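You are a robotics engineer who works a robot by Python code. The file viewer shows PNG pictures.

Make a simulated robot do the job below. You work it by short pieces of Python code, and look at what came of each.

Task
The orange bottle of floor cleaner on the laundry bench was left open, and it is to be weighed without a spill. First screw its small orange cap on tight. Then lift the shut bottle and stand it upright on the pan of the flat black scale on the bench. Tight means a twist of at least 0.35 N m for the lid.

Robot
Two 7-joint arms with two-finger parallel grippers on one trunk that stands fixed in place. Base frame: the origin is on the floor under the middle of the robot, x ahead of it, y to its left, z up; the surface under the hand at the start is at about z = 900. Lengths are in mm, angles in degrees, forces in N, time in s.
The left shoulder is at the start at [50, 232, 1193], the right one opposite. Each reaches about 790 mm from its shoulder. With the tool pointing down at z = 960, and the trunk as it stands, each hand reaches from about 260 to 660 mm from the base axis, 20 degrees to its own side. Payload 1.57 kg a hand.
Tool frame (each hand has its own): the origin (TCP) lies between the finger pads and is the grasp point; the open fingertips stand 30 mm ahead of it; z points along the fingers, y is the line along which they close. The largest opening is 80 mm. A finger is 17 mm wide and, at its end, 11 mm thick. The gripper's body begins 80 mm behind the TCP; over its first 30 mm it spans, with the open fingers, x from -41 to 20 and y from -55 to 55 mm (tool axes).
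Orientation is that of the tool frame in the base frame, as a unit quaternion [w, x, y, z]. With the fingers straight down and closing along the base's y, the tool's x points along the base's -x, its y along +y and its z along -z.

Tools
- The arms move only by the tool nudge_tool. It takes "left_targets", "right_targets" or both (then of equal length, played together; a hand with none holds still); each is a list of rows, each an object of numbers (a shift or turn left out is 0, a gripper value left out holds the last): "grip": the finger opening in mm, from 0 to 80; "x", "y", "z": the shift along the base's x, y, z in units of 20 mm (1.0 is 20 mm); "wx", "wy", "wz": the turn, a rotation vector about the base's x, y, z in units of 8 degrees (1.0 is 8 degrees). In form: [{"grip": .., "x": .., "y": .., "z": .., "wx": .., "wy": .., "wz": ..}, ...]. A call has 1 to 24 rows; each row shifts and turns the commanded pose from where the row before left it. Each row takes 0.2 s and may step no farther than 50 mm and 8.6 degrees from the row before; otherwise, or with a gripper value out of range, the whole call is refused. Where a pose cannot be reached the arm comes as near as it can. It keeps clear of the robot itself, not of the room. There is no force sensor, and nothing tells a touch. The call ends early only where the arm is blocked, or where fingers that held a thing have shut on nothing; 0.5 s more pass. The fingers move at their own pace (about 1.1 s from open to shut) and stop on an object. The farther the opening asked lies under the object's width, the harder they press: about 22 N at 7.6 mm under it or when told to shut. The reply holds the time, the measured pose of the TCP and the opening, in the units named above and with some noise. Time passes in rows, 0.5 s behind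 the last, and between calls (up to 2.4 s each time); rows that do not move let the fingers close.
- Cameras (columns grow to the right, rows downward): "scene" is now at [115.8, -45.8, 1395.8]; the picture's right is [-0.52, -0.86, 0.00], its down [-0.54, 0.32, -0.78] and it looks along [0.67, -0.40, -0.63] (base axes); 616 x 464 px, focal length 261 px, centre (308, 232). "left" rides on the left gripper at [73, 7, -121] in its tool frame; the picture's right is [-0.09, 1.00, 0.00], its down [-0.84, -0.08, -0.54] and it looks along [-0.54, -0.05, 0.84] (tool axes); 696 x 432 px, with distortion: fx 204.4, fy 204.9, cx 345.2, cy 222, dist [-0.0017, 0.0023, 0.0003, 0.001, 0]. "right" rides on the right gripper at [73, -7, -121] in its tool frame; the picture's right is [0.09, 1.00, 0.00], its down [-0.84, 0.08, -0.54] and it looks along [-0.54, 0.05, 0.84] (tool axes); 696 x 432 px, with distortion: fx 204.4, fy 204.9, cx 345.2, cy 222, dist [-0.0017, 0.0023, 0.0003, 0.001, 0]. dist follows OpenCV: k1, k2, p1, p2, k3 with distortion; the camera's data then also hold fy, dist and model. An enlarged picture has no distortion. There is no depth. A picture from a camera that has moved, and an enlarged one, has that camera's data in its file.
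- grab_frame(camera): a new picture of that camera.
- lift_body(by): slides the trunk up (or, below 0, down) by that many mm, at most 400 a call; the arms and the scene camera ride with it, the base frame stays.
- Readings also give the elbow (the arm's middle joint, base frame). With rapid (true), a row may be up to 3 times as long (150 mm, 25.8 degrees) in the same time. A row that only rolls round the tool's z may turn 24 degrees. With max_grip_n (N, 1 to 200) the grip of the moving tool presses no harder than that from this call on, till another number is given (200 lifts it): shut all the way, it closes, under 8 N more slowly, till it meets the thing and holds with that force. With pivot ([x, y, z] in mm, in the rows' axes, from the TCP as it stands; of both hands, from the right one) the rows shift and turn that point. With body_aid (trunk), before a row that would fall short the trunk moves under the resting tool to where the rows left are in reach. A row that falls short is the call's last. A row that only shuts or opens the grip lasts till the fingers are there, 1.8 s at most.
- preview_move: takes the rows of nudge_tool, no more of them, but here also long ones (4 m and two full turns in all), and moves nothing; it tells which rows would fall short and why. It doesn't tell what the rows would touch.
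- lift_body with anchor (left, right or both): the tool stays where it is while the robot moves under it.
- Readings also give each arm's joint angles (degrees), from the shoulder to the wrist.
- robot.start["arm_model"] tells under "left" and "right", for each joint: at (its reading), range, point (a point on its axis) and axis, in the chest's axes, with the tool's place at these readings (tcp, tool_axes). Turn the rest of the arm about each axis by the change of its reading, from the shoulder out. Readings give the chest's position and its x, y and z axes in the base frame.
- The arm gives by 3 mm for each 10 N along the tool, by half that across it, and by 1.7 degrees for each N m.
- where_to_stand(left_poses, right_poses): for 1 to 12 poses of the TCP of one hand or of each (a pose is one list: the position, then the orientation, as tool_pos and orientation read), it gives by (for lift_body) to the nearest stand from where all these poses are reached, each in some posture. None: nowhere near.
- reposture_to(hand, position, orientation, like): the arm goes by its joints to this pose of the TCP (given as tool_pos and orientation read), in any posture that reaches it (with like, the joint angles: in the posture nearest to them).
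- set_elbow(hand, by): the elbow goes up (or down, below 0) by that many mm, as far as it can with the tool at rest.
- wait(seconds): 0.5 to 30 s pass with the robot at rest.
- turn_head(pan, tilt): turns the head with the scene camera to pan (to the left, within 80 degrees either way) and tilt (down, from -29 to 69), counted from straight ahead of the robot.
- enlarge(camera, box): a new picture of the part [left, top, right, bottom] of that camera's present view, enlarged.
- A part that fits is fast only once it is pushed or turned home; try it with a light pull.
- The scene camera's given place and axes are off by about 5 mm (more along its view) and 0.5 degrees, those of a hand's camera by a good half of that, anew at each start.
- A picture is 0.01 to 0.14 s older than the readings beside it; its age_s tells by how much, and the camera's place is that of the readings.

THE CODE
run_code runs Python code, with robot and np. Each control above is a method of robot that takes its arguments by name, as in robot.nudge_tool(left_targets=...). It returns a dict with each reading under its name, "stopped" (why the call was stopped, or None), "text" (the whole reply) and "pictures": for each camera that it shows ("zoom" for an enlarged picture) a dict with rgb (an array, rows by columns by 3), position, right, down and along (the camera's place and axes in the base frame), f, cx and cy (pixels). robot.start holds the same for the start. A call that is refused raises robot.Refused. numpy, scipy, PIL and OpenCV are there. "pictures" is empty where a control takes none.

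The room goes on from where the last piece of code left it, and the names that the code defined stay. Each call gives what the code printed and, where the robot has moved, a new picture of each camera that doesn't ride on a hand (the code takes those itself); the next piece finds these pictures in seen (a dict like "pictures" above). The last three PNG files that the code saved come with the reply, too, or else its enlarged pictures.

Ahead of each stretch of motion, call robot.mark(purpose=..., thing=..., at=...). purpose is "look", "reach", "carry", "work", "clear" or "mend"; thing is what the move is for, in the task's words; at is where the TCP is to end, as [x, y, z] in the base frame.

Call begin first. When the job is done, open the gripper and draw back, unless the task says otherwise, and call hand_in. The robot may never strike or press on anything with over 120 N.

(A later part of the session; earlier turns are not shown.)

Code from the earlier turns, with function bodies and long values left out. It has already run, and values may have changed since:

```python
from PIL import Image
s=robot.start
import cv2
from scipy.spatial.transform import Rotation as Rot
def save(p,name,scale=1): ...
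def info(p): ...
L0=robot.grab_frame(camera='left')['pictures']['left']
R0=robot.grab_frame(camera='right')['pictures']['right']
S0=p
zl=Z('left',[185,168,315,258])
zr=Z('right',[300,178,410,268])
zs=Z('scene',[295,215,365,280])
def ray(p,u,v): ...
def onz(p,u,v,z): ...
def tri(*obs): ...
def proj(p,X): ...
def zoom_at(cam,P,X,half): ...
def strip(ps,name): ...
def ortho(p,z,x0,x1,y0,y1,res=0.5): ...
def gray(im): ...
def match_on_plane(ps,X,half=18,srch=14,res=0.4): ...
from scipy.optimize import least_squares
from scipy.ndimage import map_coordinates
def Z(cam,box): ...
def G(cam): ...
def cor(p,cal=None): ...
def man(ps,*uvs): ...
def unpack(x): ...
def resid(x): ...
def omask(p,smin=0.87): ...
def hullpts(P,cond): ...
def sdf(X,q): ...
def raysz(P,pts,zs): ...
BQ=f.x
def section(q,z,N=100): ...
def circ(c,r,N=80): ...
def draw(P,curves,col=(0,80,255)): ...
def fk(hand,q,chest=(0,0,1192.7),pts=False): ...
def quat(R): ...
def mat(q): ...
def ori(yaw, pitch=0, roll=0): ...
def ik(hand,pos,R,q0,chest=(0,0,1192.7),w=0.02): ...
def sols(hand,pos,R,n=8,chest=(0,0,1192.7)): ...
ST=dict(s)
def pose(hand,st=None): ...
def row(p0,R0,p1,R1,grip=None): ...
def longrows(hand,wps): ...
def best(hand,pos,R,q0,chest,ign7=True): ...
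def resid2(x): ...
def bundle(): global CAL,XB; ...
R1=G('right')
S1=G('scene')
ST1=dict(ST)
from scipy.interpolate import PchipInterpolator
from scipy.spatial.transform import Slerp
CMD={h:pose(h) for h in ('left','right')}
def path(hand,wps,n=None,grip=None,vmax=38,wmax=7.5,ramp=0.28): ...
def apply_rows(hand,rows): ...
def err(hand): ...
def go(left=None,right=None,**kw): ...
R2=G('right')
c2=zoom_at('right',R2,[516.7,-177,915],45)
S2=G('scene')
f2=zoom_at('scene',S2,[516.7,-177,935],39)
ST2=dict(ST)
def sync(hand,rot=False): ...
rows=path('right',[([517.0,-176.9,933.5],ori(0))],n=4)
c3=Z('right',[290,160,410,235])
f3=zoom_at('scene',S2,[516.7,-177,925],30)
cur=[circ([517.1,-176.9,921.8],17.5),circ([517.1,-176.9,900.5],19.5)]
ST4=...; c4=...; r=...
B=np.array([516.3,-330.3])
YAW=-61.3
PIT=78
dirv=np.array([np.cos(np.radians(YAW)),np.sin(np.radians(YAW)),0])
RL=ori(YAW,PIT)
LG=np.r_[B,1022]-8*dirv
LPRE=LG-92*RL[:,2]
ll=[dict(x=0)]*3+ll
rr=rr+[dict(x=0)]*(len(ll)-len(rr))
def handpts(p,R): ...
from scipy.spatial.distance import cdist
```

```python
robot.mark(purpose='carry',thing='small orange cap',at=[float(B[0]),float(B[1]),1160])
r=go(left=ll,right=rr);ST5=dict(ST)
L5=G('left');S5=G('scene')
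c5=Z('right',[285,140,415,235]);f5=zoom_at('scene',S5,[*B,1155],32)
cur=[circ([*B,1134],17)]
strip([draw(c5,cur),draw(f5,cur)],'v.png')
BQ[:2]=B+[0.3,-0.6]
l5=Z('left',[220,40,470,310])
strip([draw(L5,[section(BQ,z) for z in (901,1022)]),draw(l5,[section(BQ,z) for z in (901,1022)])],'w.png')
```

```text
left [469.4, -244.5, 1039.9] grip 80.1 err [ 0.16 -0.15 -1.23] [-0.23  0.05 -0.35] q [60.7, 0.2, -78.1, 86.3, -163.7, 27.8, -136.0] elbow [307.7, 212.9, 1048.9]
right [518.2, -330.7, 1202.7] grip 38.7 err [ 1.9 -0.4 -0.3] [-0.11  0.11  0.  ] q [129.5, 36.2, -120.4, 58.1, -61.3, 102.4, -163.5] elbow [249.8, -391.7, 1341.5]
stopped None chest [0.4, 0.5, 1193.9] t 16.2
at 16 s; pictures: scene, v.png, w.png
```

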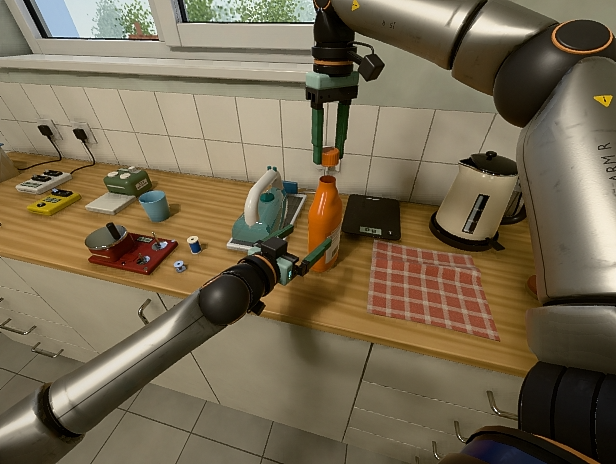

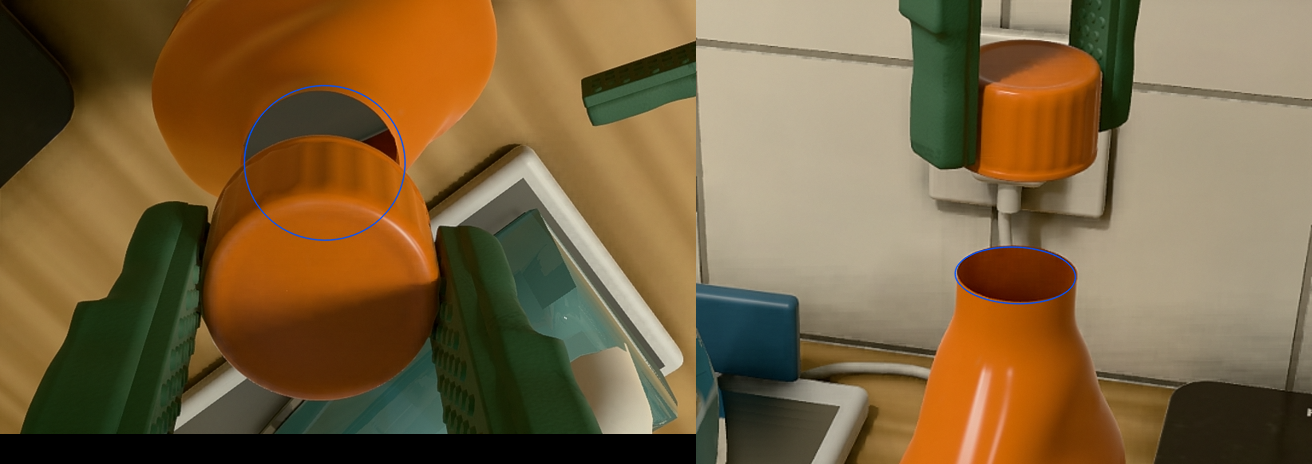

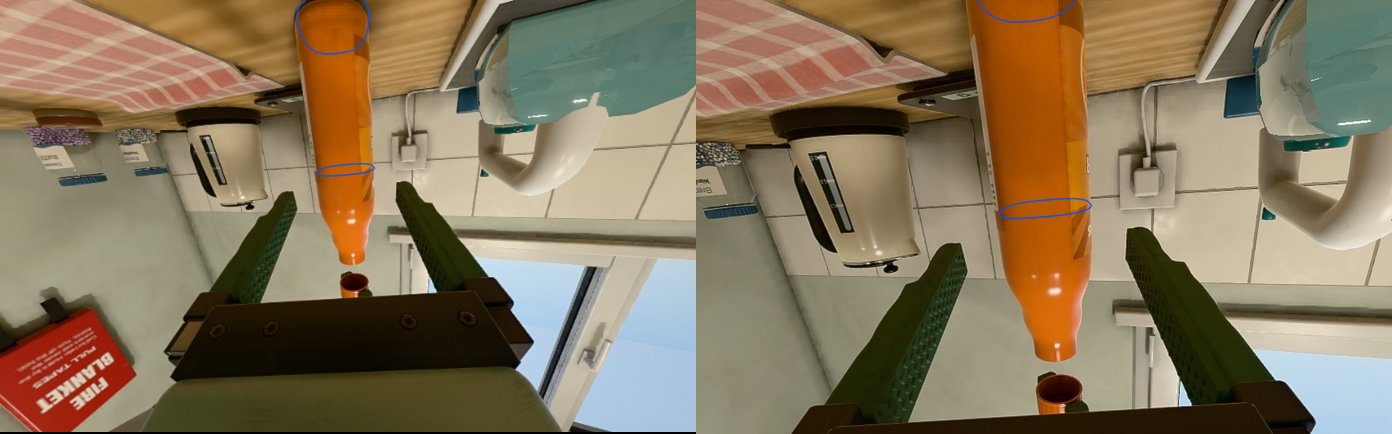

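```python
l6=Z('left',[285,135,405,210]);l7=Z('left',[295,232,410,304])
def edgefit(P,c,r,a0=0,a1=360,w=8,N=90,sign=0):
    Pc=cor(P);t=np.radians(np.linspace(a0,a1,N))
    C=np.c_[c[0]+r*np.cos(t),c[1]+r*np.sin(t),np.full(N,c[2])];C2=np.c_[c[0]+r*np.cos(t+.01),c[1]+r*np.sin(t+.01),np.full(N,c[2])]
    uv=proj(Pc,C);tg=proj(Pc,C2)-uv;tg/=np.linalg.norm(tg,axis=1)[:,None];nr=np.c_[tg[:,1],-tg[:,0]]
    im=cv2.GaussianBlur(P['rgb'].astype(np.float32),(0,0),0.8);ss=np.arange(-w,w+.01,.25);out=[]
    for p_,n_ in zip(uv,nr):
        q=p_+ss[:,None]*n_;v=np.stack([map_coordinates(im[...,k],[q[:,1],q[:,0]],order=1) for k in range(3)],1)
        g=np.linalg.norm(v[4:]-v[:-4],axis=1);i=g.argmax();out.append((*q[i+2],g[i]))
    return np.array(out)
def circfit(P,pts,z,r=None):
    W=np.array([onz(cor(P),u,v,z)[:2] for u,v in pts[:,:2]])
    f=least_squares(lambda q:np.linalg.norm(W-q[:2],axis=1)-(r or q[2]),[*B,17],loss='soft_l1',f_scale=0.1)
    return f.x,np.median(np.abs(f.fun))
e_s=edgefit(f5,[*B,1134],16.7,w=4);print('scene',[circfit(f5,e_s,z) for z in (1133,1134,1135)])
e_r=edgefit(c5,[517,-330.6,1134],16.7,120,245,w=7);print('right',circfit(c5,e_r,1134),circfit(c5,e_r,1134,16.7))
pr,Rr=pose('right')
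cur=[section(BQ,1022),circ([*B,1134],16.7),circ(pr+[0.6,0,-32.5],19.2)]
strip([draw(l6,cur),draw(l7,cur)],'v.png');strip([draw(c5,cur),draw(f5,cur)],'w.png')
```

```text
scene [(array([ 518.41, -332.43,   17.02]), np.float64(0.0664012074262228)), (array([ 516.84, -331.31,   16.95]), np.float64(0.06612823374863197)), (array([ 515.27, -330.19,   16.88]), np.float64(0.06585536300961792))]
right (array([ 517.29, -331.23,   16.89]), np.float64(0.030249423346095483)) (array([ 517.07, -331.24,   17.  ]), np.float64(0.03803218427766275))
at 16 s; pictures: v.png, w.png
```

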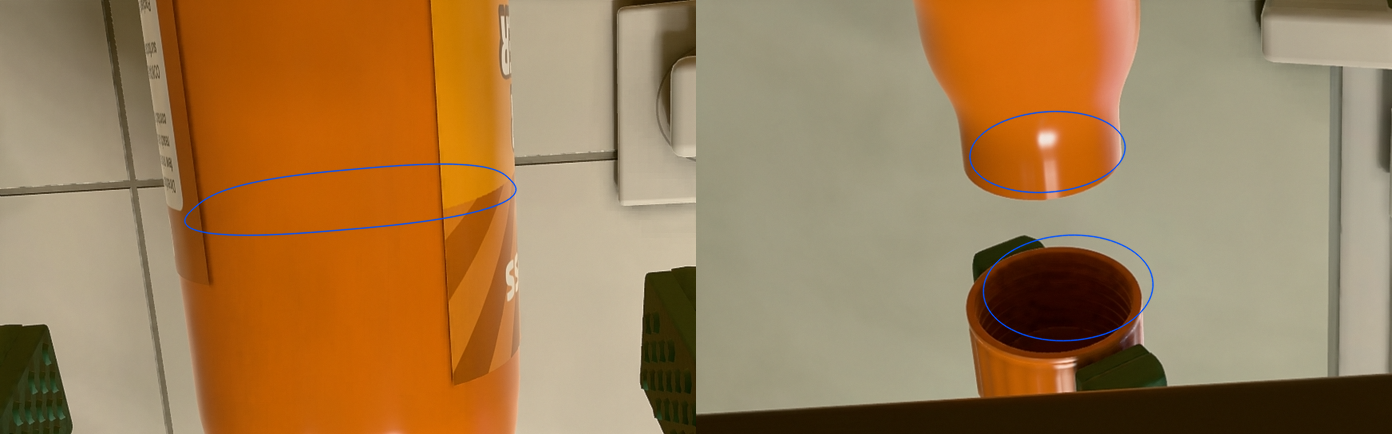

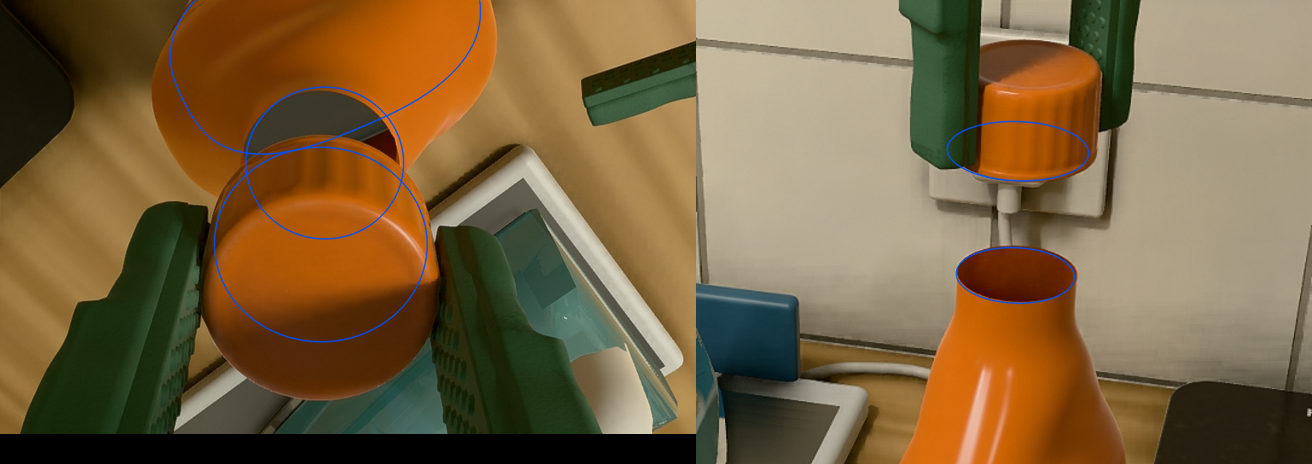

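```python
c6=Z('right',[290,160,410,235])
strip([c4,c6],'v.png')
f6=zoom_at('scene',S5,[*B,1180],16);save(f6,'w.png',1.5)
```

```text
at 16 s; pictures: v.png, w.png
```

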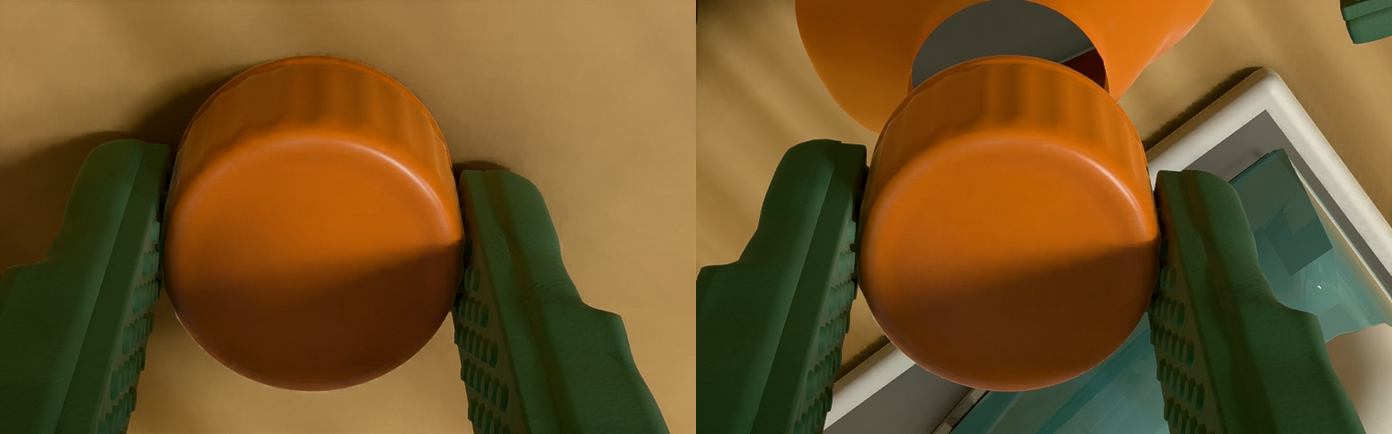

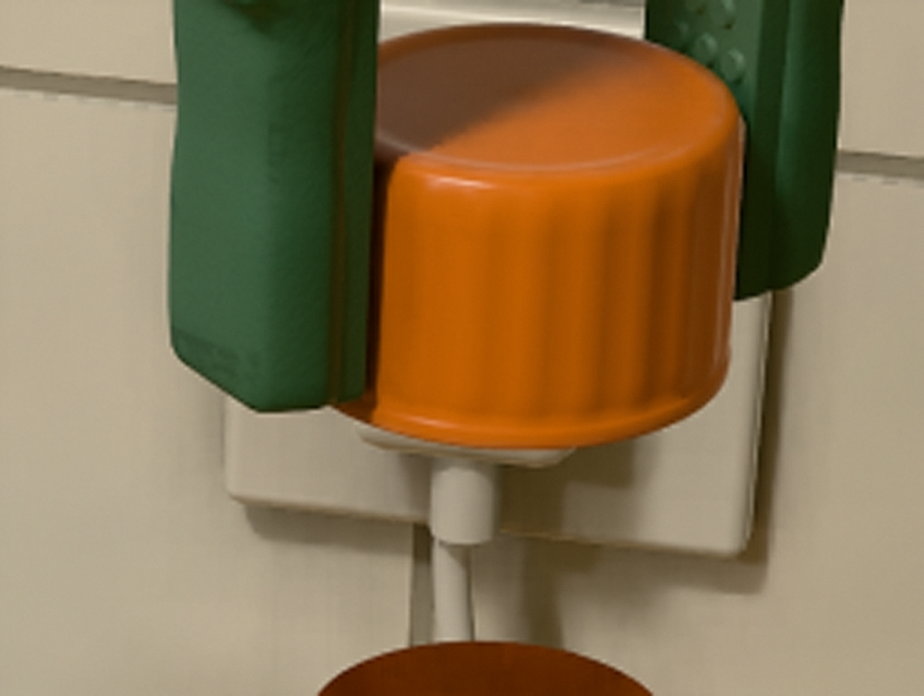

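```python
for P,st in ((R0,s),(R1,ST1),(c2,ST2),(c4,ST4),(c5,ST5),(c6,ST5)):
    p_,R_=pose('right',st);print(P['position'],p_,R_.T@(P['position']-p_),P['along'])
for P,st in ((L0,s),(L5,ST5),(l7,ST5)):
    p_,R_=pose('left',st);print(P['position'],p_,R_.T@(P['position']-p_),R_.T@P['along'])
for P in (S0,S1,S2,S5):print(P['position'],P['along'])
g=robot.grab_frame(camera='right');print(g['text'],g.keys())
```

```text
[ 228.8 -333.1 1467.7] [ 302.4 -325.2 1344.5] [  73.85   -7.9  -123.05] [ 0.54  0.05 -0.84]
[ 367.7 -221.1 1352.7] [ 440.2 -213.9 1230.5] [  72.74   -7.2  -122.05] [ 0.54  0.05 -0.84]
[ 443.4 -185.1 1101. ] [ 515.4 -177.1  979.7] [  72.24   -8.24 -121.14] [ 0.54  0.05 -0.84]
[ 446.6 -184.9 1054.2] [ 517.2 -176.9  932.8] [  70.84   -8.24 -121.24] [ 0.54  0.05 -0.84]
[ 445.4 -338.6 1325.6] [ 518.2 -330.7 1202.7] [  73.05   -8.15 -122.74] [ 0.54  0.05 -0.84]
[ 445.4 -338.6 1325.6] [ 518.2 -330.7 1202.7] [  73.05   -8.15 -122.74] [ 0.54  0.05 -0.84]
[ 273.6   -6.8 1479.3] [ 347.5  -12.8 1359.1] [  73.9    6.  -120.2] [-0.54 -0.05  0.84]
[ 410.9 -123.3  994.6] [ 469.4 -244.5 1039.9] [  71.86    6.2  -122.32] [-0.54 -0.05  0.84]
[ 410.9 -123.3  994.6] [ 469.4 -244.5 1039.9] [  71.86    6.2  -122.32] [-0.54 -0.05  0.84]
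[ 115.8  -45.8 1395.8] [ 0.67 -0.4  -0.63]
[ 116.   -45.7 1395.7] [ 0.67 -0.4  -0.63]
[ 115.8  -45.7 1396.7] [ 0.67 -0.4  -0.63]
[ 115.8  -45.8 1396. ] [ 0.67 -0.4  -0.63]
taken dict_keys(['stopped', 'text', 'taken', 'pictures'])
at 16 s; pictures: none, as the robot has not moved
```

```python
c7=Z('right',[275,95,425,195])
cur=[section(BQ,z) for z in (903,1045,1055)]
l8=Z('left',[250,0,430,110])
strip([draw(c7,cur),draw(l8,cur)],'v.png')
# label edges on the fitted body
def hit(P,u,v,q):
    o,d=ray(cor(P),u,v);t=np.arange(50,900,0.1);X=o+t[:,None]*d;k=np.where(sdf(X,q)<0.4)[0]
    if not len(k):return None
    X=X[k[0]];a=np.radians(q[2]);dx=X[:2]-q[:2];return np.array([dx@[np.cos(a),np.sin(a)],dx@[-np.sin(a),np.cos(a)],X[2]])
q=BQ.copy();q[:2]=[516.2,-331.4]
print('back label near edge',hit(zs,274,135,q),hit(zs,270,362,q),hit(zr,309,156,q),hit(l6,212,283,q))
print('front label near edge',hit(l6,452,383,q),hit(zl,311,222,q),hit(zl,389,125,q))
print(tri((cor(zs),274,135),(cor(zr),309,156),(cor(l6),212,283)),tri((cor(l6),452,383),(cor(zl),311,222),(cor(zs),155,27)))
```

```text
back label near edge [ -41.61  -21.03 1026.62] [-38.92 -23.12 926.03] [ -43.09  -19.67 1026.1 ] [ -40.5   -21.96 1030.  ]
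front label near edge [ -46.09   15.8  1048.4 ] [ -44.11   18.56 1042.98] [-45.17  17.25 929.95]
(array([ 476.1, -303.3, 1029.2]), [0.7, 0.3, 0.3]) (array([ 509.6, -282.5, 1050.2]), [2.5, 3.1, 4.4])
at 16 s; pictures: v.png
```

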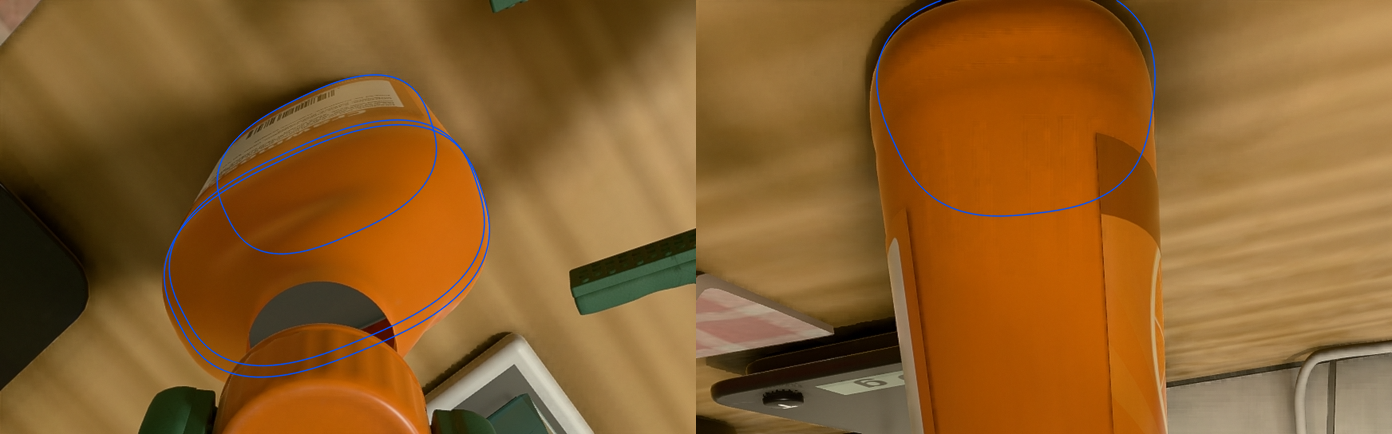

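```python
sync('left',True)
LG2=CMD['left'][0]+92*RL[:,2]-1.3*RL[:,1]
rows=path('left',[(LG2,RL)],n=6)
pv=robot.preview_move(left_targets=rows)['text'];print(pv)
if 'every row' in pv:
    robot.mark(purpose='reach',thing='orange bottle of floor cleaner',at=[float(v) for v in LG2])
    r=go(left=rows)
    l9=Z('left',[270,150,430,250]);c9=Z('right',[275,95,425,195])
    strip([l9,c9],'v.png')
```

```text
every row is in reach
left [510.9, -323.2, 1020.9] grip 80.1 err [-0.57  0.86  0.13] [-0.16  0.07  0.2 ] q [65.7, -18.8, -82.0, 52.5, -159.1, 13.4, -137.4] elbow [297.0, 120.4, 1081.5]
stopped None chest [0.4, 0.4, 1193.9] t 17.8
at 18 s; pictures: scene, v.png
```

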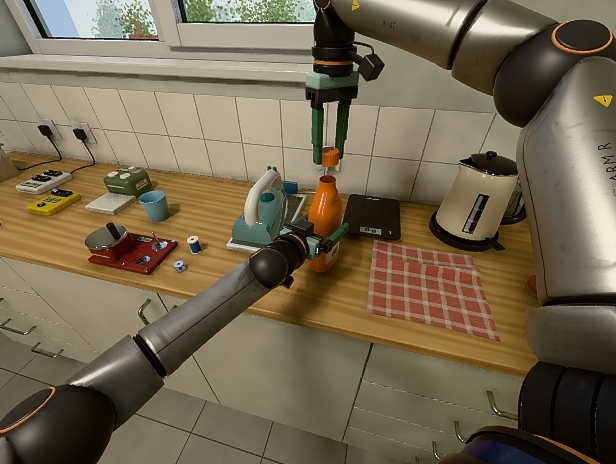

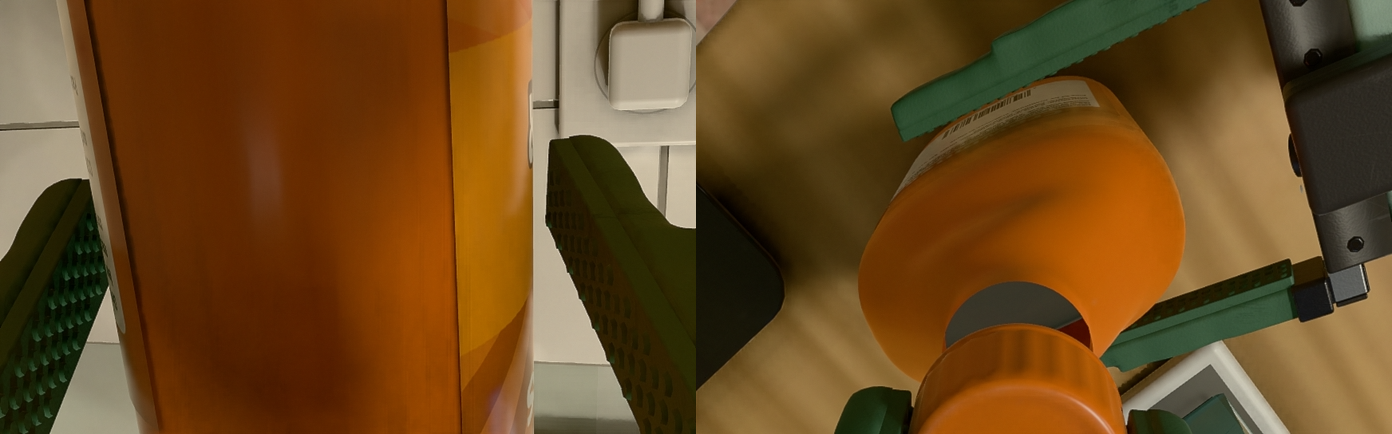

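```python
def rigid(P,hand,st=None):
    # camera placed from the tool reading with the mount as calibrated at the start
    P0=cor(L0 if hand=='left' else R0);p0,R0_=pose(hand,s);p,R=pose(hand,st);M=R@R0_.T
    q=dict(P);q['position']=p+M@(P0['position']-p0)
    for k in('right','down','along'):q[k]=M@P0[k]
    return q
Pc=rigid(l9,'left');pl,Rl=pose('left')
pts=[(90,180),(113,300),(533,180),(533,300)]
def rs(dy,Bb):
    q=BQ.copy();q[:2]=(pl+8*dirv+dy*Rl[:,1])[:2];q[4]=Bb;out=[]
    for u,v in pts:
        o,d=ray(Pc,u,v);out.append(sdf(o+np.arange(60,200,.5)[:,None]*d,q).min())
    return out
f=least_squares(lambda x:rs(*x),[0,30.5]);print(f.x,f.fun)
```

```text
[-0.05 31.11] [ 0.08 -0.08  0.01 -0.01]
at 18 s; pictures: none, as the robot has not moved
```

```python
r=go(left=[dict(grip=0)])
c10=Z('right',[290,145,410,220]);f10=zoom_at('scene',S5,[*B,1160],30)
cur=[circ([517,-331.2,1134],16.9)]
strip([draw(c10,cur),draw(f10,cur)],'v.png')
e_s=edgefit(f10,[517,-331.2,1134],16.9,w=5);print('scene mouth',circfit(f10,e_s,1134))
e_r=edgefit(c10,[517,-331.2,1134],16.9,120,245,w=9);print('right mouth',circfit(c10,e_r,1134),c10['position'])
print(ST['right_tool_pos'])
```

```text
left [510.9, -323.1, 1021.2] grip 61.2 err [-0.57  0.96  0.43] [ 0.19 -0.14  0.23] q [65.9, -18.8, -82.2, 52.7, -159.1, 13.7, -137.5] elbow [299.6, 120.6, 1085.2]
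stopped None chest [0.4, 0.5, 1193.9] t 18.9
scene mouth (array([ 516.73, -331.33,   16.97]), np.float64(0.0748338310304586))
right mouth (array([ 517.39, -331.23,   16.91]), np.float64(0.020238075930263832)) [ 445.5 -338.6 1325.6]
[518.3, -330.7, 1202.7]
at 19 s; pictures: scene, v.png
```

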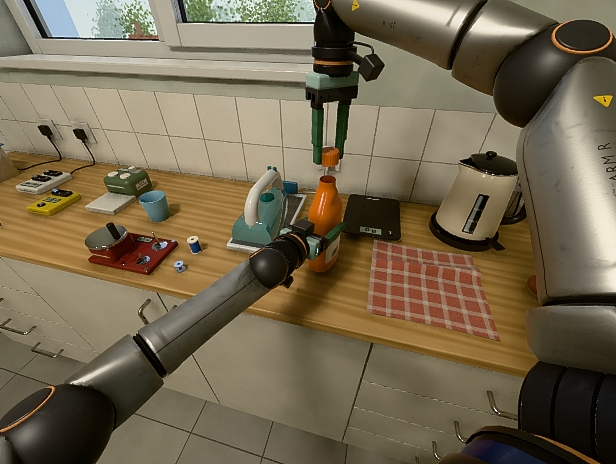

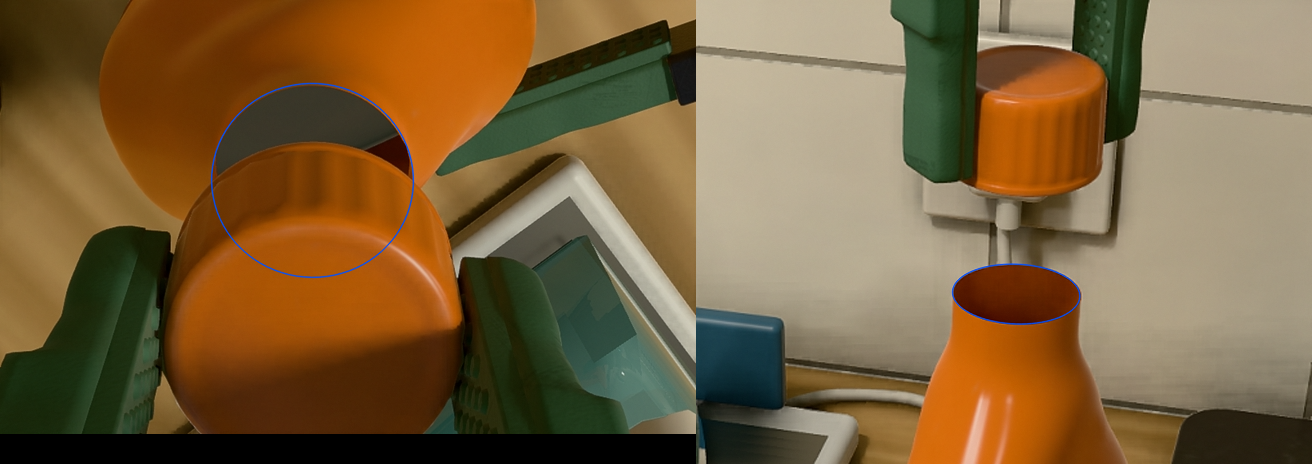

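```python
ec_r=edgefit(c10,[517.3,-331.3,1171],19.2,135,230,w=8)
ec_s=edgefit(f10,[517.5,-331.8,1171],19.2,125,205,w=4)
ec_l=edgefit(l7,[516,-331,1173],19.2,-80,-10,w=8)
ec_l=np.array([[967-696,303],[1141-696,297],[1065-696,247],[1100-696,254],[1128-696,272],[985-696,272],[1020-696,253]],float)
em_l=np.array([[962-696,163],[1046-696,199],[985-696,188],[1100-696,184],[1122-696,152]],float)
for z in (1170,1171,1172,1173):
    print(z,'right',circfit(c10,ec_r,z)[0],circfit(c10,ec_r,z,19.3)[0][:2],'scene',circfit(f10,ec_s,z,19.3)[0][:2],'left',circfit(l7,ec_l,z)[0])
for z in (1133,1134,1135):
    print(z,'right',circfit(c10,e_r,z)[0],'scene',circfit(f10,e_s,z)[0],'left',circfit(l7,em_l,z,16.9)[0])
```

```text
1170 right [ 517.18 -330.84   19.59] [ 516.86 -330.85] scene [ 517.7 -332.4] left [ 513.42 -327.72   19.32]
1171 right [ 516.72 -330.88   19.46] [ 516.54 -330.88] scene [ 515.97 -331.11] left [ 514.01 -328.91   19.43]
1172 right [ 516.27 -330.91   19.34] [ 516.22 -330.92] scene [ 514.23 -329.82] left [ 514.6  -330.09   19.54]
1173 right [ 515.81 -330.95   19.21] [ 515.91 -330.95] scene [ 477.55 -318.43] left [ 515.19 -331.27   19.65]
1133 right [ 517.76 -331.2    17.  ] scene [ 518.3  -332.46   17.04] left [ 513.57 -327.26   17.  ]
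1134 right [ 517.39 -331.23   16.91] scene [ 516.73 -331.33   16.97] left [ 514.36 -328.61   17.  ]
1135 right [ 517.02 -331.26   16.82] scene [ 515.17 -330.21   16.9 ] left [ 515.15 -329.95   17.  ]
at 19 s; pictures: none, as the robot has not moved
```

```python
sync('right')
robot.mark(purpose='carry',thing='small orange cap',at=[519,-331,1150])
p0=CMD['right'][0].copy()
r=go(right=path('right',[(p0+[0.7,-0.2,-34],ori(0))],n=4))
c11=Z('right',[290,145,410,220]);f11=zoom_at('scene',S5,[*B,1135],24)
print(c11['position'])
strip([c11,draw(f11,cur)],'v.png')
ec_s=edgefit(f11,[516.7,-331.3,1137],19.3,125,205,w=5)
for z in (1136,1137,1138):print(z,circfit(f11,ec_s,z,19.3))
```

```text
right [518.1, -331.4, 1168.5] grip 38.7 err [-0.9 -0.5 -0.2] [-0.11  0.11  0.  ] q [127.2, 39.1, -120.5, 63.8, -62.8, 98.0, -161.1] elbow [245.2, -404.3, 1330.8]
stopped None chest [0.4, 0.5, 1193.9] t 20.1
[ 445.  -339.  1291.1]
1136 (array([ 516.7 , -331.17,   17.  ]), np.float64(0.04942185543363564))
1137 (array([ 515.2 , -330.07,   17.  ]), np.float64(0.05225298666760736))
1138 (array([ 513.69, -328.97,   17.  ]), np.float64(0.05476176495347396))
at 20 s; pictures: scene, v.png
```

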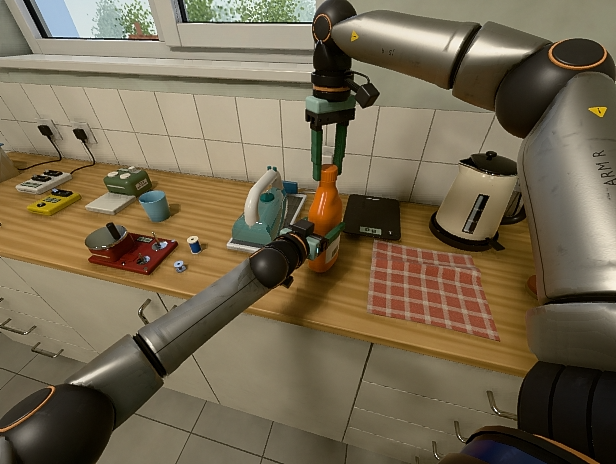

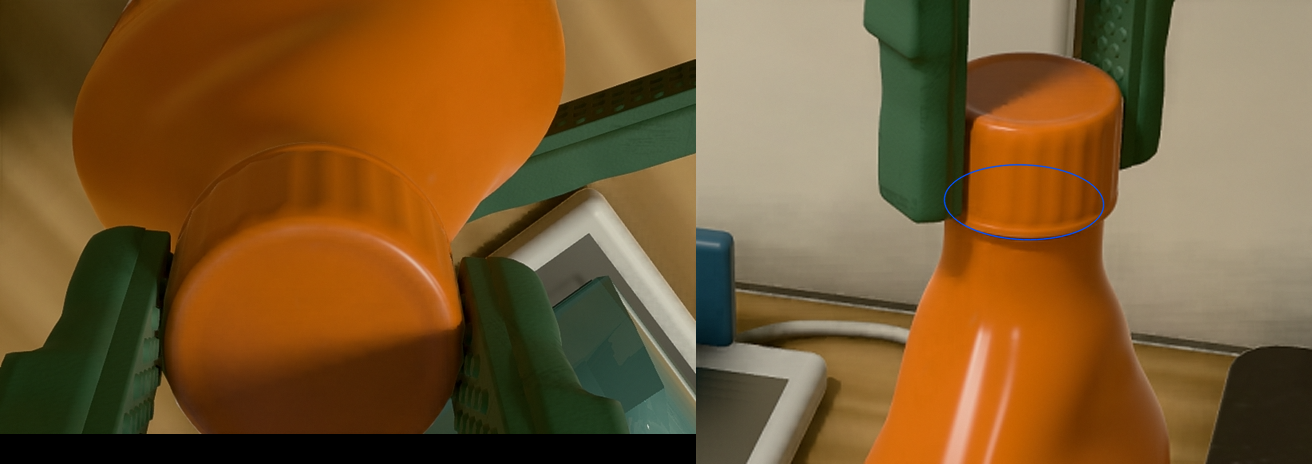

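```python
def capz(P,zg,ref=None):
    e=edgefit(P,[516.7,-331.3,zg],19.3,120,165,w=7)
    zz=np.arange(zg-5,zg+5,.05);Pc=cor(P)
    rays=[ray(Pc,u,v) for u,v in e[:,:2]];o=rays[0][0];D=np.array([d for _,d in rays])
    m=[np.median(np.linalg.norm((o+D*((z-o[2])/D[:,2:3]))[:,:2]-[516.7,-331.3],axis=1)-19.3) for z in zz]
    return zz[np.argmin(np.abs(m))]
def captop(P,zg):
    e=edgefit(P,[516.7,-331.3,zg],18,-50,-20,w=9,N=30)
    zz=np.arange(zg-6,zg+6,.05);Pc=cor(P)
    rays=[ray(Pc,u,v) for u,v in e[:,:2]];o=rays[0][0];D=np.array([d for _,d in rays])
    m=[np.median(np.linalg.norm((o+D*((z-o[2])/D[:,2:3]))[:,:2]-[516.7,-331.3],axis=1)-18) for z in zz]
    return zz[np.argmin(np.abs(m))]
print(capz(f11,1136.5),captop(f11,1159))
def look(name='v.png'):
    c=Z('right',[290,160,410,235]);f=zoom_at('scene',S5,[*B,1128],24);strip([c,f],name);return c,f
r=go(right=path('right',[(CMD['right'][0]+[0.2,0,-12],ori(0))],n=4))
c12,f12=look();print(CMD['right'][0],capz(f12,1124.5),captop(f12,1147))
```

```text
1135.799999999996 1159.499999999994
right [516.6, -330.8, 1162.8] grip 38.7 err [-2.6  0.1  6.1] [-0.11 -0.11  0.  ] q [126.8, 39.7, -120.4, 64.8, -63.2, 97.3, -160.7] elbow [246.1, -409.6, 1324.1]
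stopped None chest [0.3, 0.7, 1194.5] t 21.1
[ 519.2 -330.9 1156.7] 1126.049999999994 1145.5499999999959
at 21 s; pictures: scene, v.png
```

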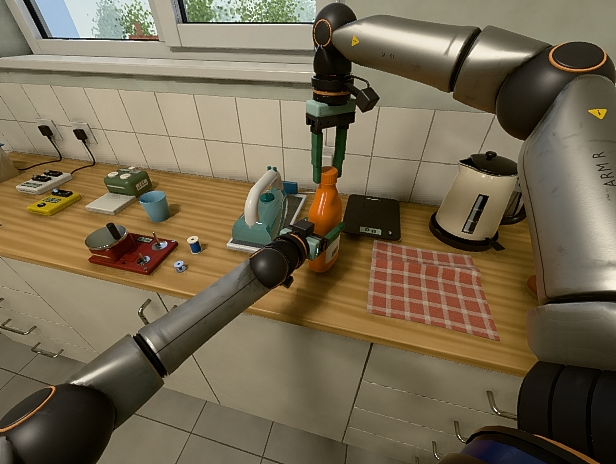

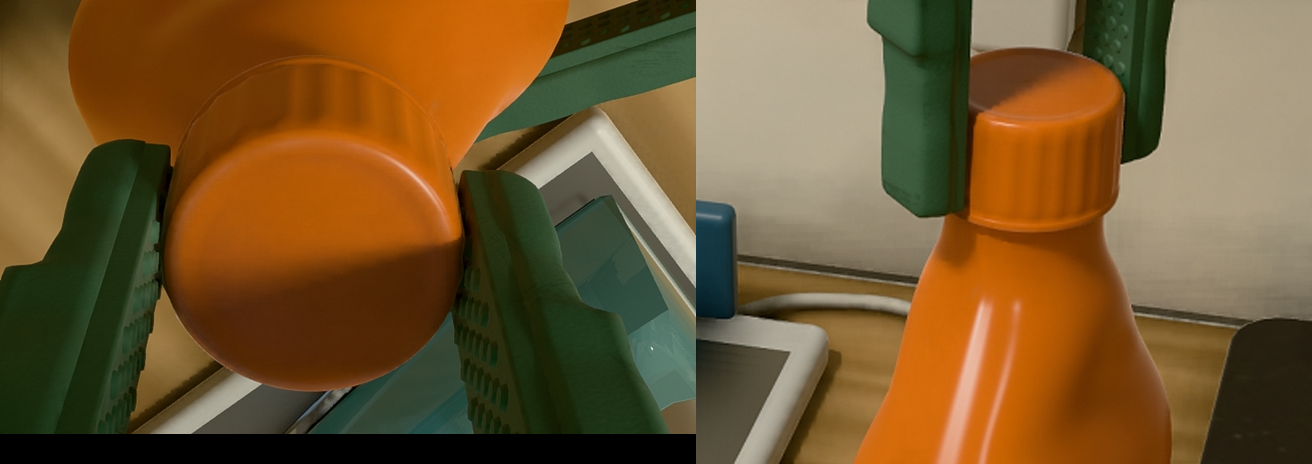

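```python
print(c12['position'],c12['along'],c11['along'],ST['right_orientation'],ST['left_tool_pos'],f12['position'],f11['position'])
print(capz(f12,1130),captop(f12,1153.5))
ec_s=edgefit(f12,[516.7,-331.3,1130],19.3,125,205,w=5)
for z in (1129,1130,1131):print(z,circfit(f12,ec_s,z,19.3))
f13=zoom_at('scene',S5,[*B,1135],15)
# bottle outline in the right camera, projected to the shoulder plane, before and now
ims=[ortho(cor(P),1052,440,580,-400,-260,0.25) for P in (c10,c11,Z('right',[290,145,410,220]))]
Image.fromarray(np.hstack(ims)).save('v.png');save(f13,'w.png',1.5)
L12=G('left');save(L12,'x.png',1.5)
```

```text
[ 444.3 -338.8 1285.9] [ 0.54  0.05 -0.84] [ 0.54  0.05 -0.84] [0.001, 0.0, 1.0, -0.001] [510.8, -323.1, 1021.2] [ 115.1  -45.5 1396.3] [ 115.8  -45.8 1396. ]
1130.6999999999948 1154.4499999999937
1129 (array([ 519.27, -332.99,   17.  ]), np.float64(0.13094501293070415))
1130 (array([ 517.79, -331.92,   17.  ]), np.float64(0.12669598162435136))
1131 (array([ 516.31, -330.84,   17.  ]), np.float64(0.12250565485350151))
at 21 s; pictures: v.png, w.png, x.png
```

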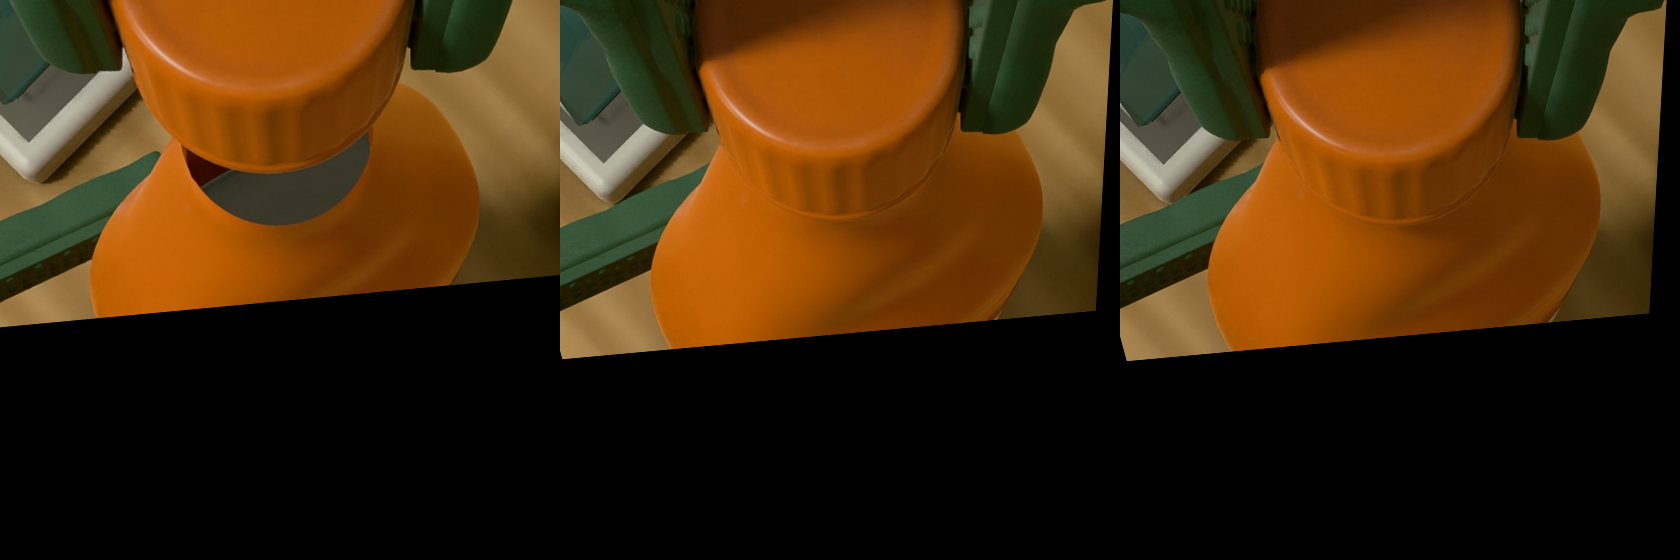

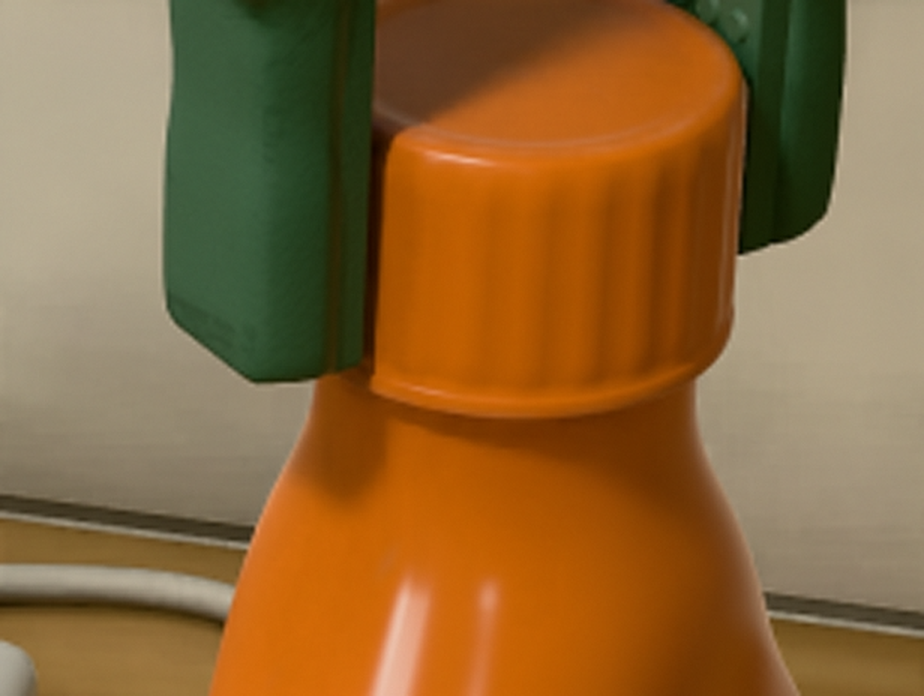

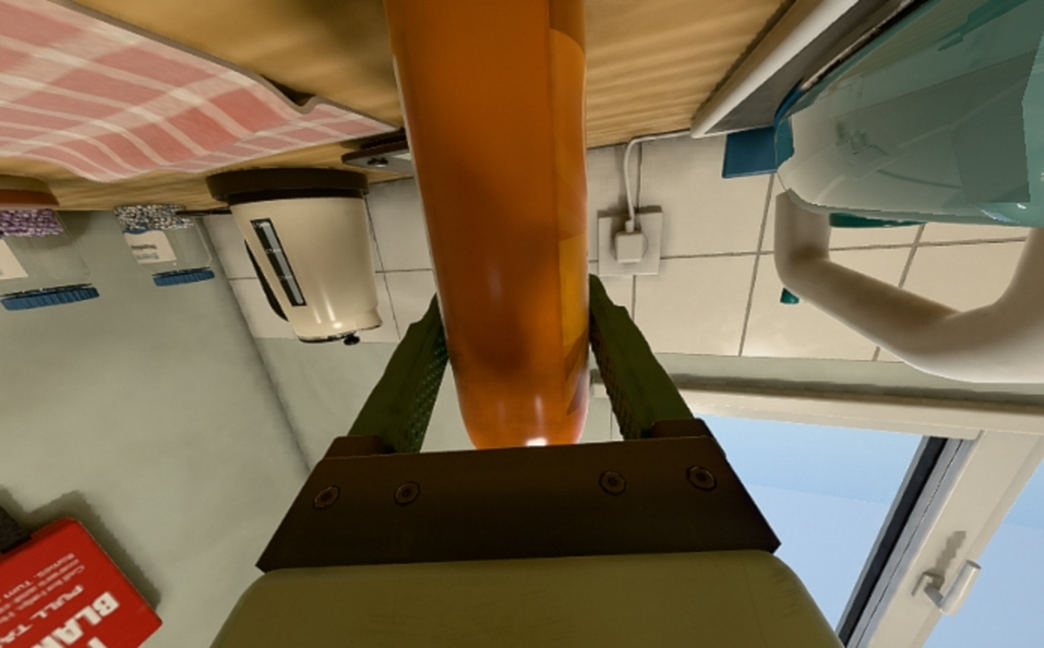

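```python
robot.mark(purpose='work',thing='small orange cap',at=[517,-331,1158])
def turn(steps,dz=0):
    tot=sum(steps);return [dict(wz=-a/8,z=dz/20*a/tot) for a in steps]
r=go(right=turn([6,12,18,18,18,12,6],1.0))
c13,f13=look();print(CMD['right'][0],captop(f13,1153.5),c13['position'],ST['left_tool_pos'],ST['left_grip_width'],err('left'))
```

```text
right [517.4, -331.7, 1162.8] grip 38.7 err [-1.8 -0.8  5.1] [-0.32  0.32  0.  ] q [128.8, 38.5, -124.9, 64.6, -60.3, 95.9, -71.7] elbow [244.0, -404.9, 1334.4]
stopped None chest [0.3, 0.7, 1194.0] t 22.9
[ 519.2 -330.9 1157.7] 1153.5499999999945 [ 510.5 -258.5 1284.9] [511.1, -321.8, 1022.6] 61.2 (array([-0.37,  2.26,  1.83]), array([-0.  ,  0.16,  0.27]))
at 23 s; pictures: scene, v.png
```

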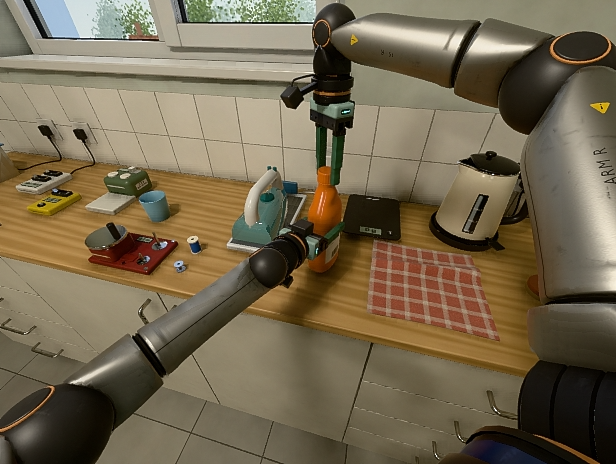

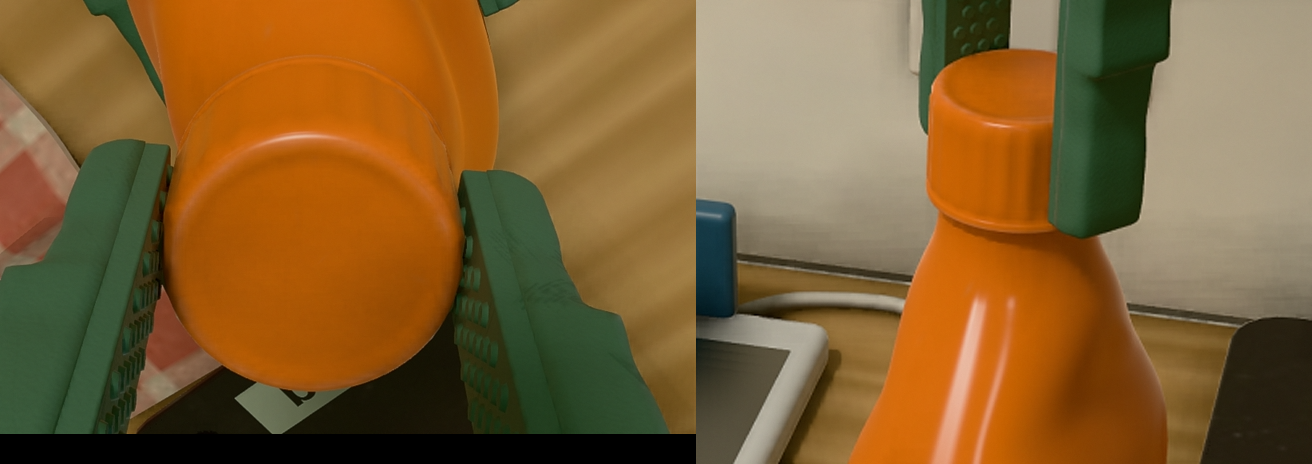

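```python
def captex(n=10):
    Ps=[Z('right',[318,178,380,232]) for _ in range(n)]
    P=dict(Ps[0]);P['rgb']=np.mean([p['rgb'].astype(np.float32) for p in Ps],0)
    # in tool frame
    Q=rigid(P,'right',s);p0,R0_=pose('right',s)
    im=ortho(Q,p0[2]-9.5,p0[0]-22,p0[0]+22,p0[1]-22,p0[1]+22,0.1)
    g=np.log(im[...,0]+im[...,1]+5);h=cv2.GaussianBlur(g,(0,0),1.0)-cv2.GaussianBlur(g,(0,0),7)
    return h,P
def showtex(hs,name='t.png'):
    Image.fromarray(np.hstack([np.clip(128+h*7000,0,255).astype(np.uint8) for h in hs])).save(name)
h1,P1=captex();showtex([h1])
```

```text
at 23 s; pictures: t.png
```

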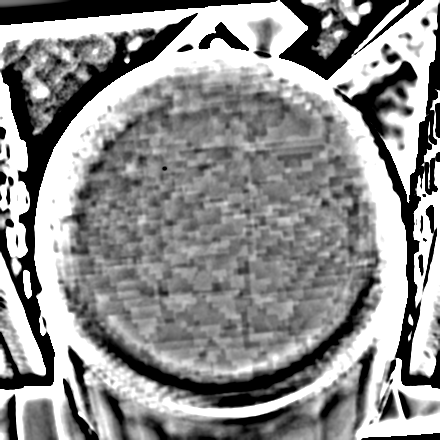

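```python
def ribs(P):
    p_,R_=pose('right',s);Q=rigid(P,'right',s)
    th=np.radians(np.arange(120,250,0.2));zz=np.arange(-9,-33,-0.2)
    TH,ZZ=np.meshgrid(th,zz)
    X=np.c_[p_[0]-0.3+19.2*np.cos(TH.ravel()),p_[1]+19.2*np.sin(TH.ravel()),p_[2]+ZZ.ravel()]
    uv=proj(Q,X).astype(np.float32)
    im=cv2.remap(P['rgb'].astype(np.float32),uv[:,0].reshape(TH.shape),uv[:,1].reshape(TH.shape),cv2.INTER_LINEAR)
    g=np.log(im[...,0]+im[...,1]+5);h=cv2.GaussianBlur(g,(0,0),sigmaX=3,sigmaY=3)-cv2.GaussianBlur(g,(0,0),sigmaX=35,sigmaY=3)
    return h
def showribs(Ps,name='t.png'):
    hs=[ribs(P) for P in Ps]
    Image.fromarray(np.vstack([np.clip(128+h/h[35:90,80:-80].std()*45,0,255).astype(np.uint8) for h in hs])).save(name);return hs
def caph(P,ref=None):
    # cap rim height against the bottle, by the highlights on its shoulder
    g=lambda p:cv2.cvtColor(p['rgb'],cv2.COLOR_RGB2GRAY).astype(np.float32)
    ref=ref or f12;W=np.eye(2,3,dtype=np.float32)
    _,W=cv2.findTransformECC(g(ref)[280:455,220:350],g(P)[280:455,220:350],W,cv2.MOTION_TRANSLATION)
    return W[:,2]
r=go(right=turn([6,12,18,20,20,20,20,20,18,14,8,4],-0.6))
c14,f14=look();print(CMD['right'][0],[captop(f,z) for f,z in((f12,1154),(f13,1153.5),(f14,1152))],caph(f13),caph(f14),ST['left_tool_pos'],ST['left_grip_width'],err('left'))
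hs=showribs([c6,c12,c13,c14])
```

```text
right [516.9, -329.1, 1159.8] grip 38.6 err [-2.3  1.8  2.7] [0.16 0.16 1.86] q [128.9, 38.6, -125.5, 65.1, -59.5, 95.1, 106.6] elbow [244.3, -403.0, 1336.6]
stopped None chest [0.6, 0.9, 1194.9] t 25.5
[ 519.2 -330.9 1157.1] [np.float64(1154.4499999999941), np.float64(1153.5499999999945), np.float64(1151.9999999999945)] [-5.37 -3.03] [-2.34 -1.5 ] [511.2, -322.0, 1022.6] 61.2 (array([-0.27,  2.06,  1.83]), array([ 0.3 ,  0.02, -0.56]))
at 26 s; pictures: scene, v.png, t.png
```

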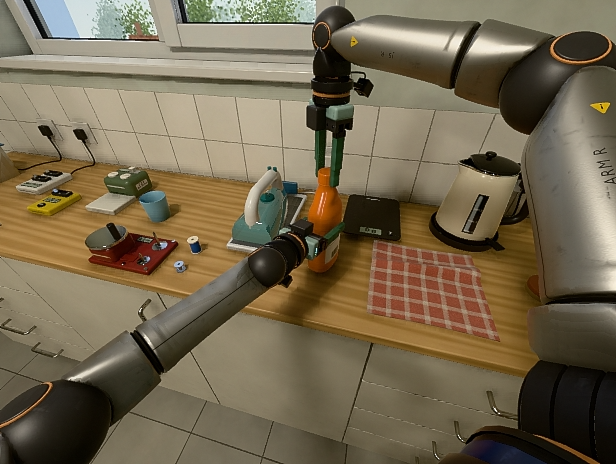

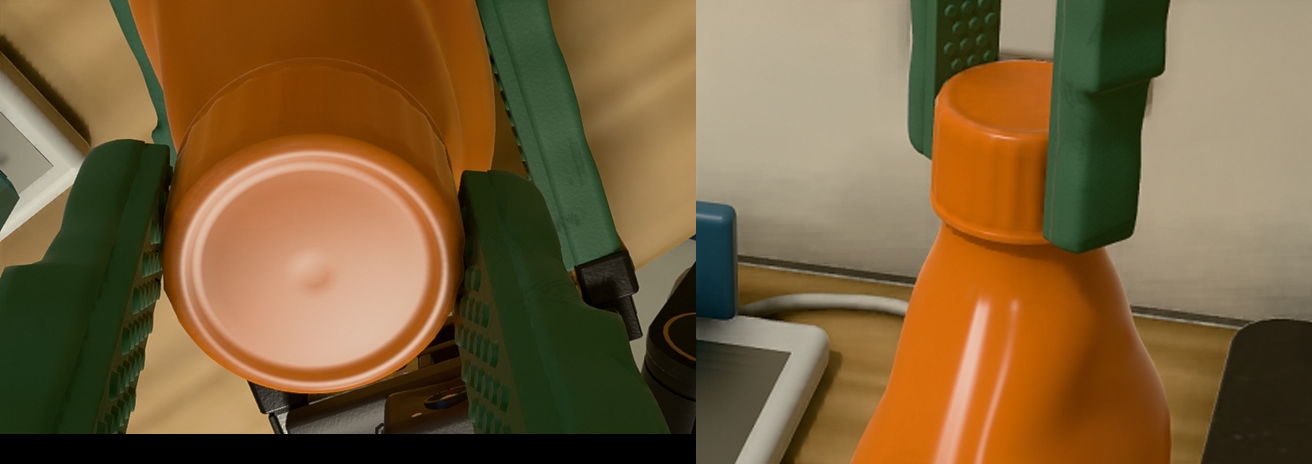

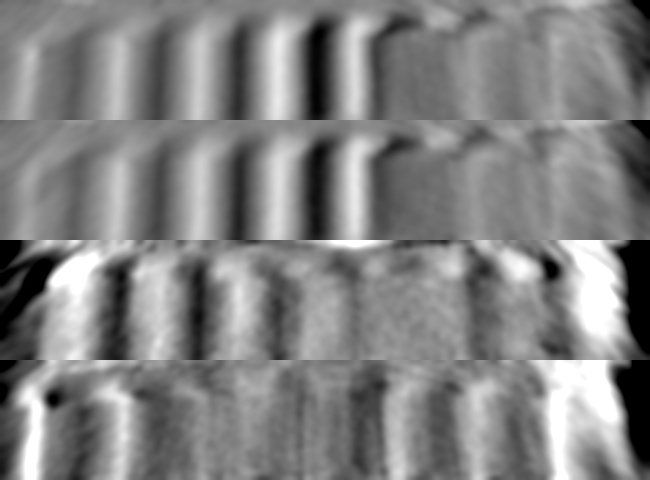

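```python
f14b=zoom_at('scene',S5,[*B,1135],15)
r=go(right=turn([4,7,7,5]))
c15,f15=look();print(CMD['right'][0],[captop(f,z) for f,z in((f14,1152),(f15,1152))],caph(f14),caph(f15),ST['left_tool_pos'],ST['left_grip_width'],err('left'))
hs=showribs([c12,c13,c14,c15])
f15b=zoom_at('scene',S5,[*B,1135],15);strip([f14b,f15b],'w.png')
```

```text
right [517.4, -331.3, 1159.5] grip 38.7 err [-1.8 -0.4  2.4] [-0.  -0.   1.4] q [129.2, 38.7, -125.9, 65.5, -59.6, 94.8, 130.2] elbow [241.2, -402.6, 1335.1]
stopped None chest [0.6, 0.6, 1194.6] t 26.8
[ 519.2 -330.9 1157.1] [np.float64(1151.9999999999945), np.float64(1152.699999999994)] [-2.34 -1.5 ] [-8.76 -1.86] [512.1, -322.2, 1020.8] 61.2 (array([0.63, 1.86, 0.03]), array([ 0.01,  0.21, -0.75]))
at 27 s; pictures: scene, v.png, t.png, w.png
```

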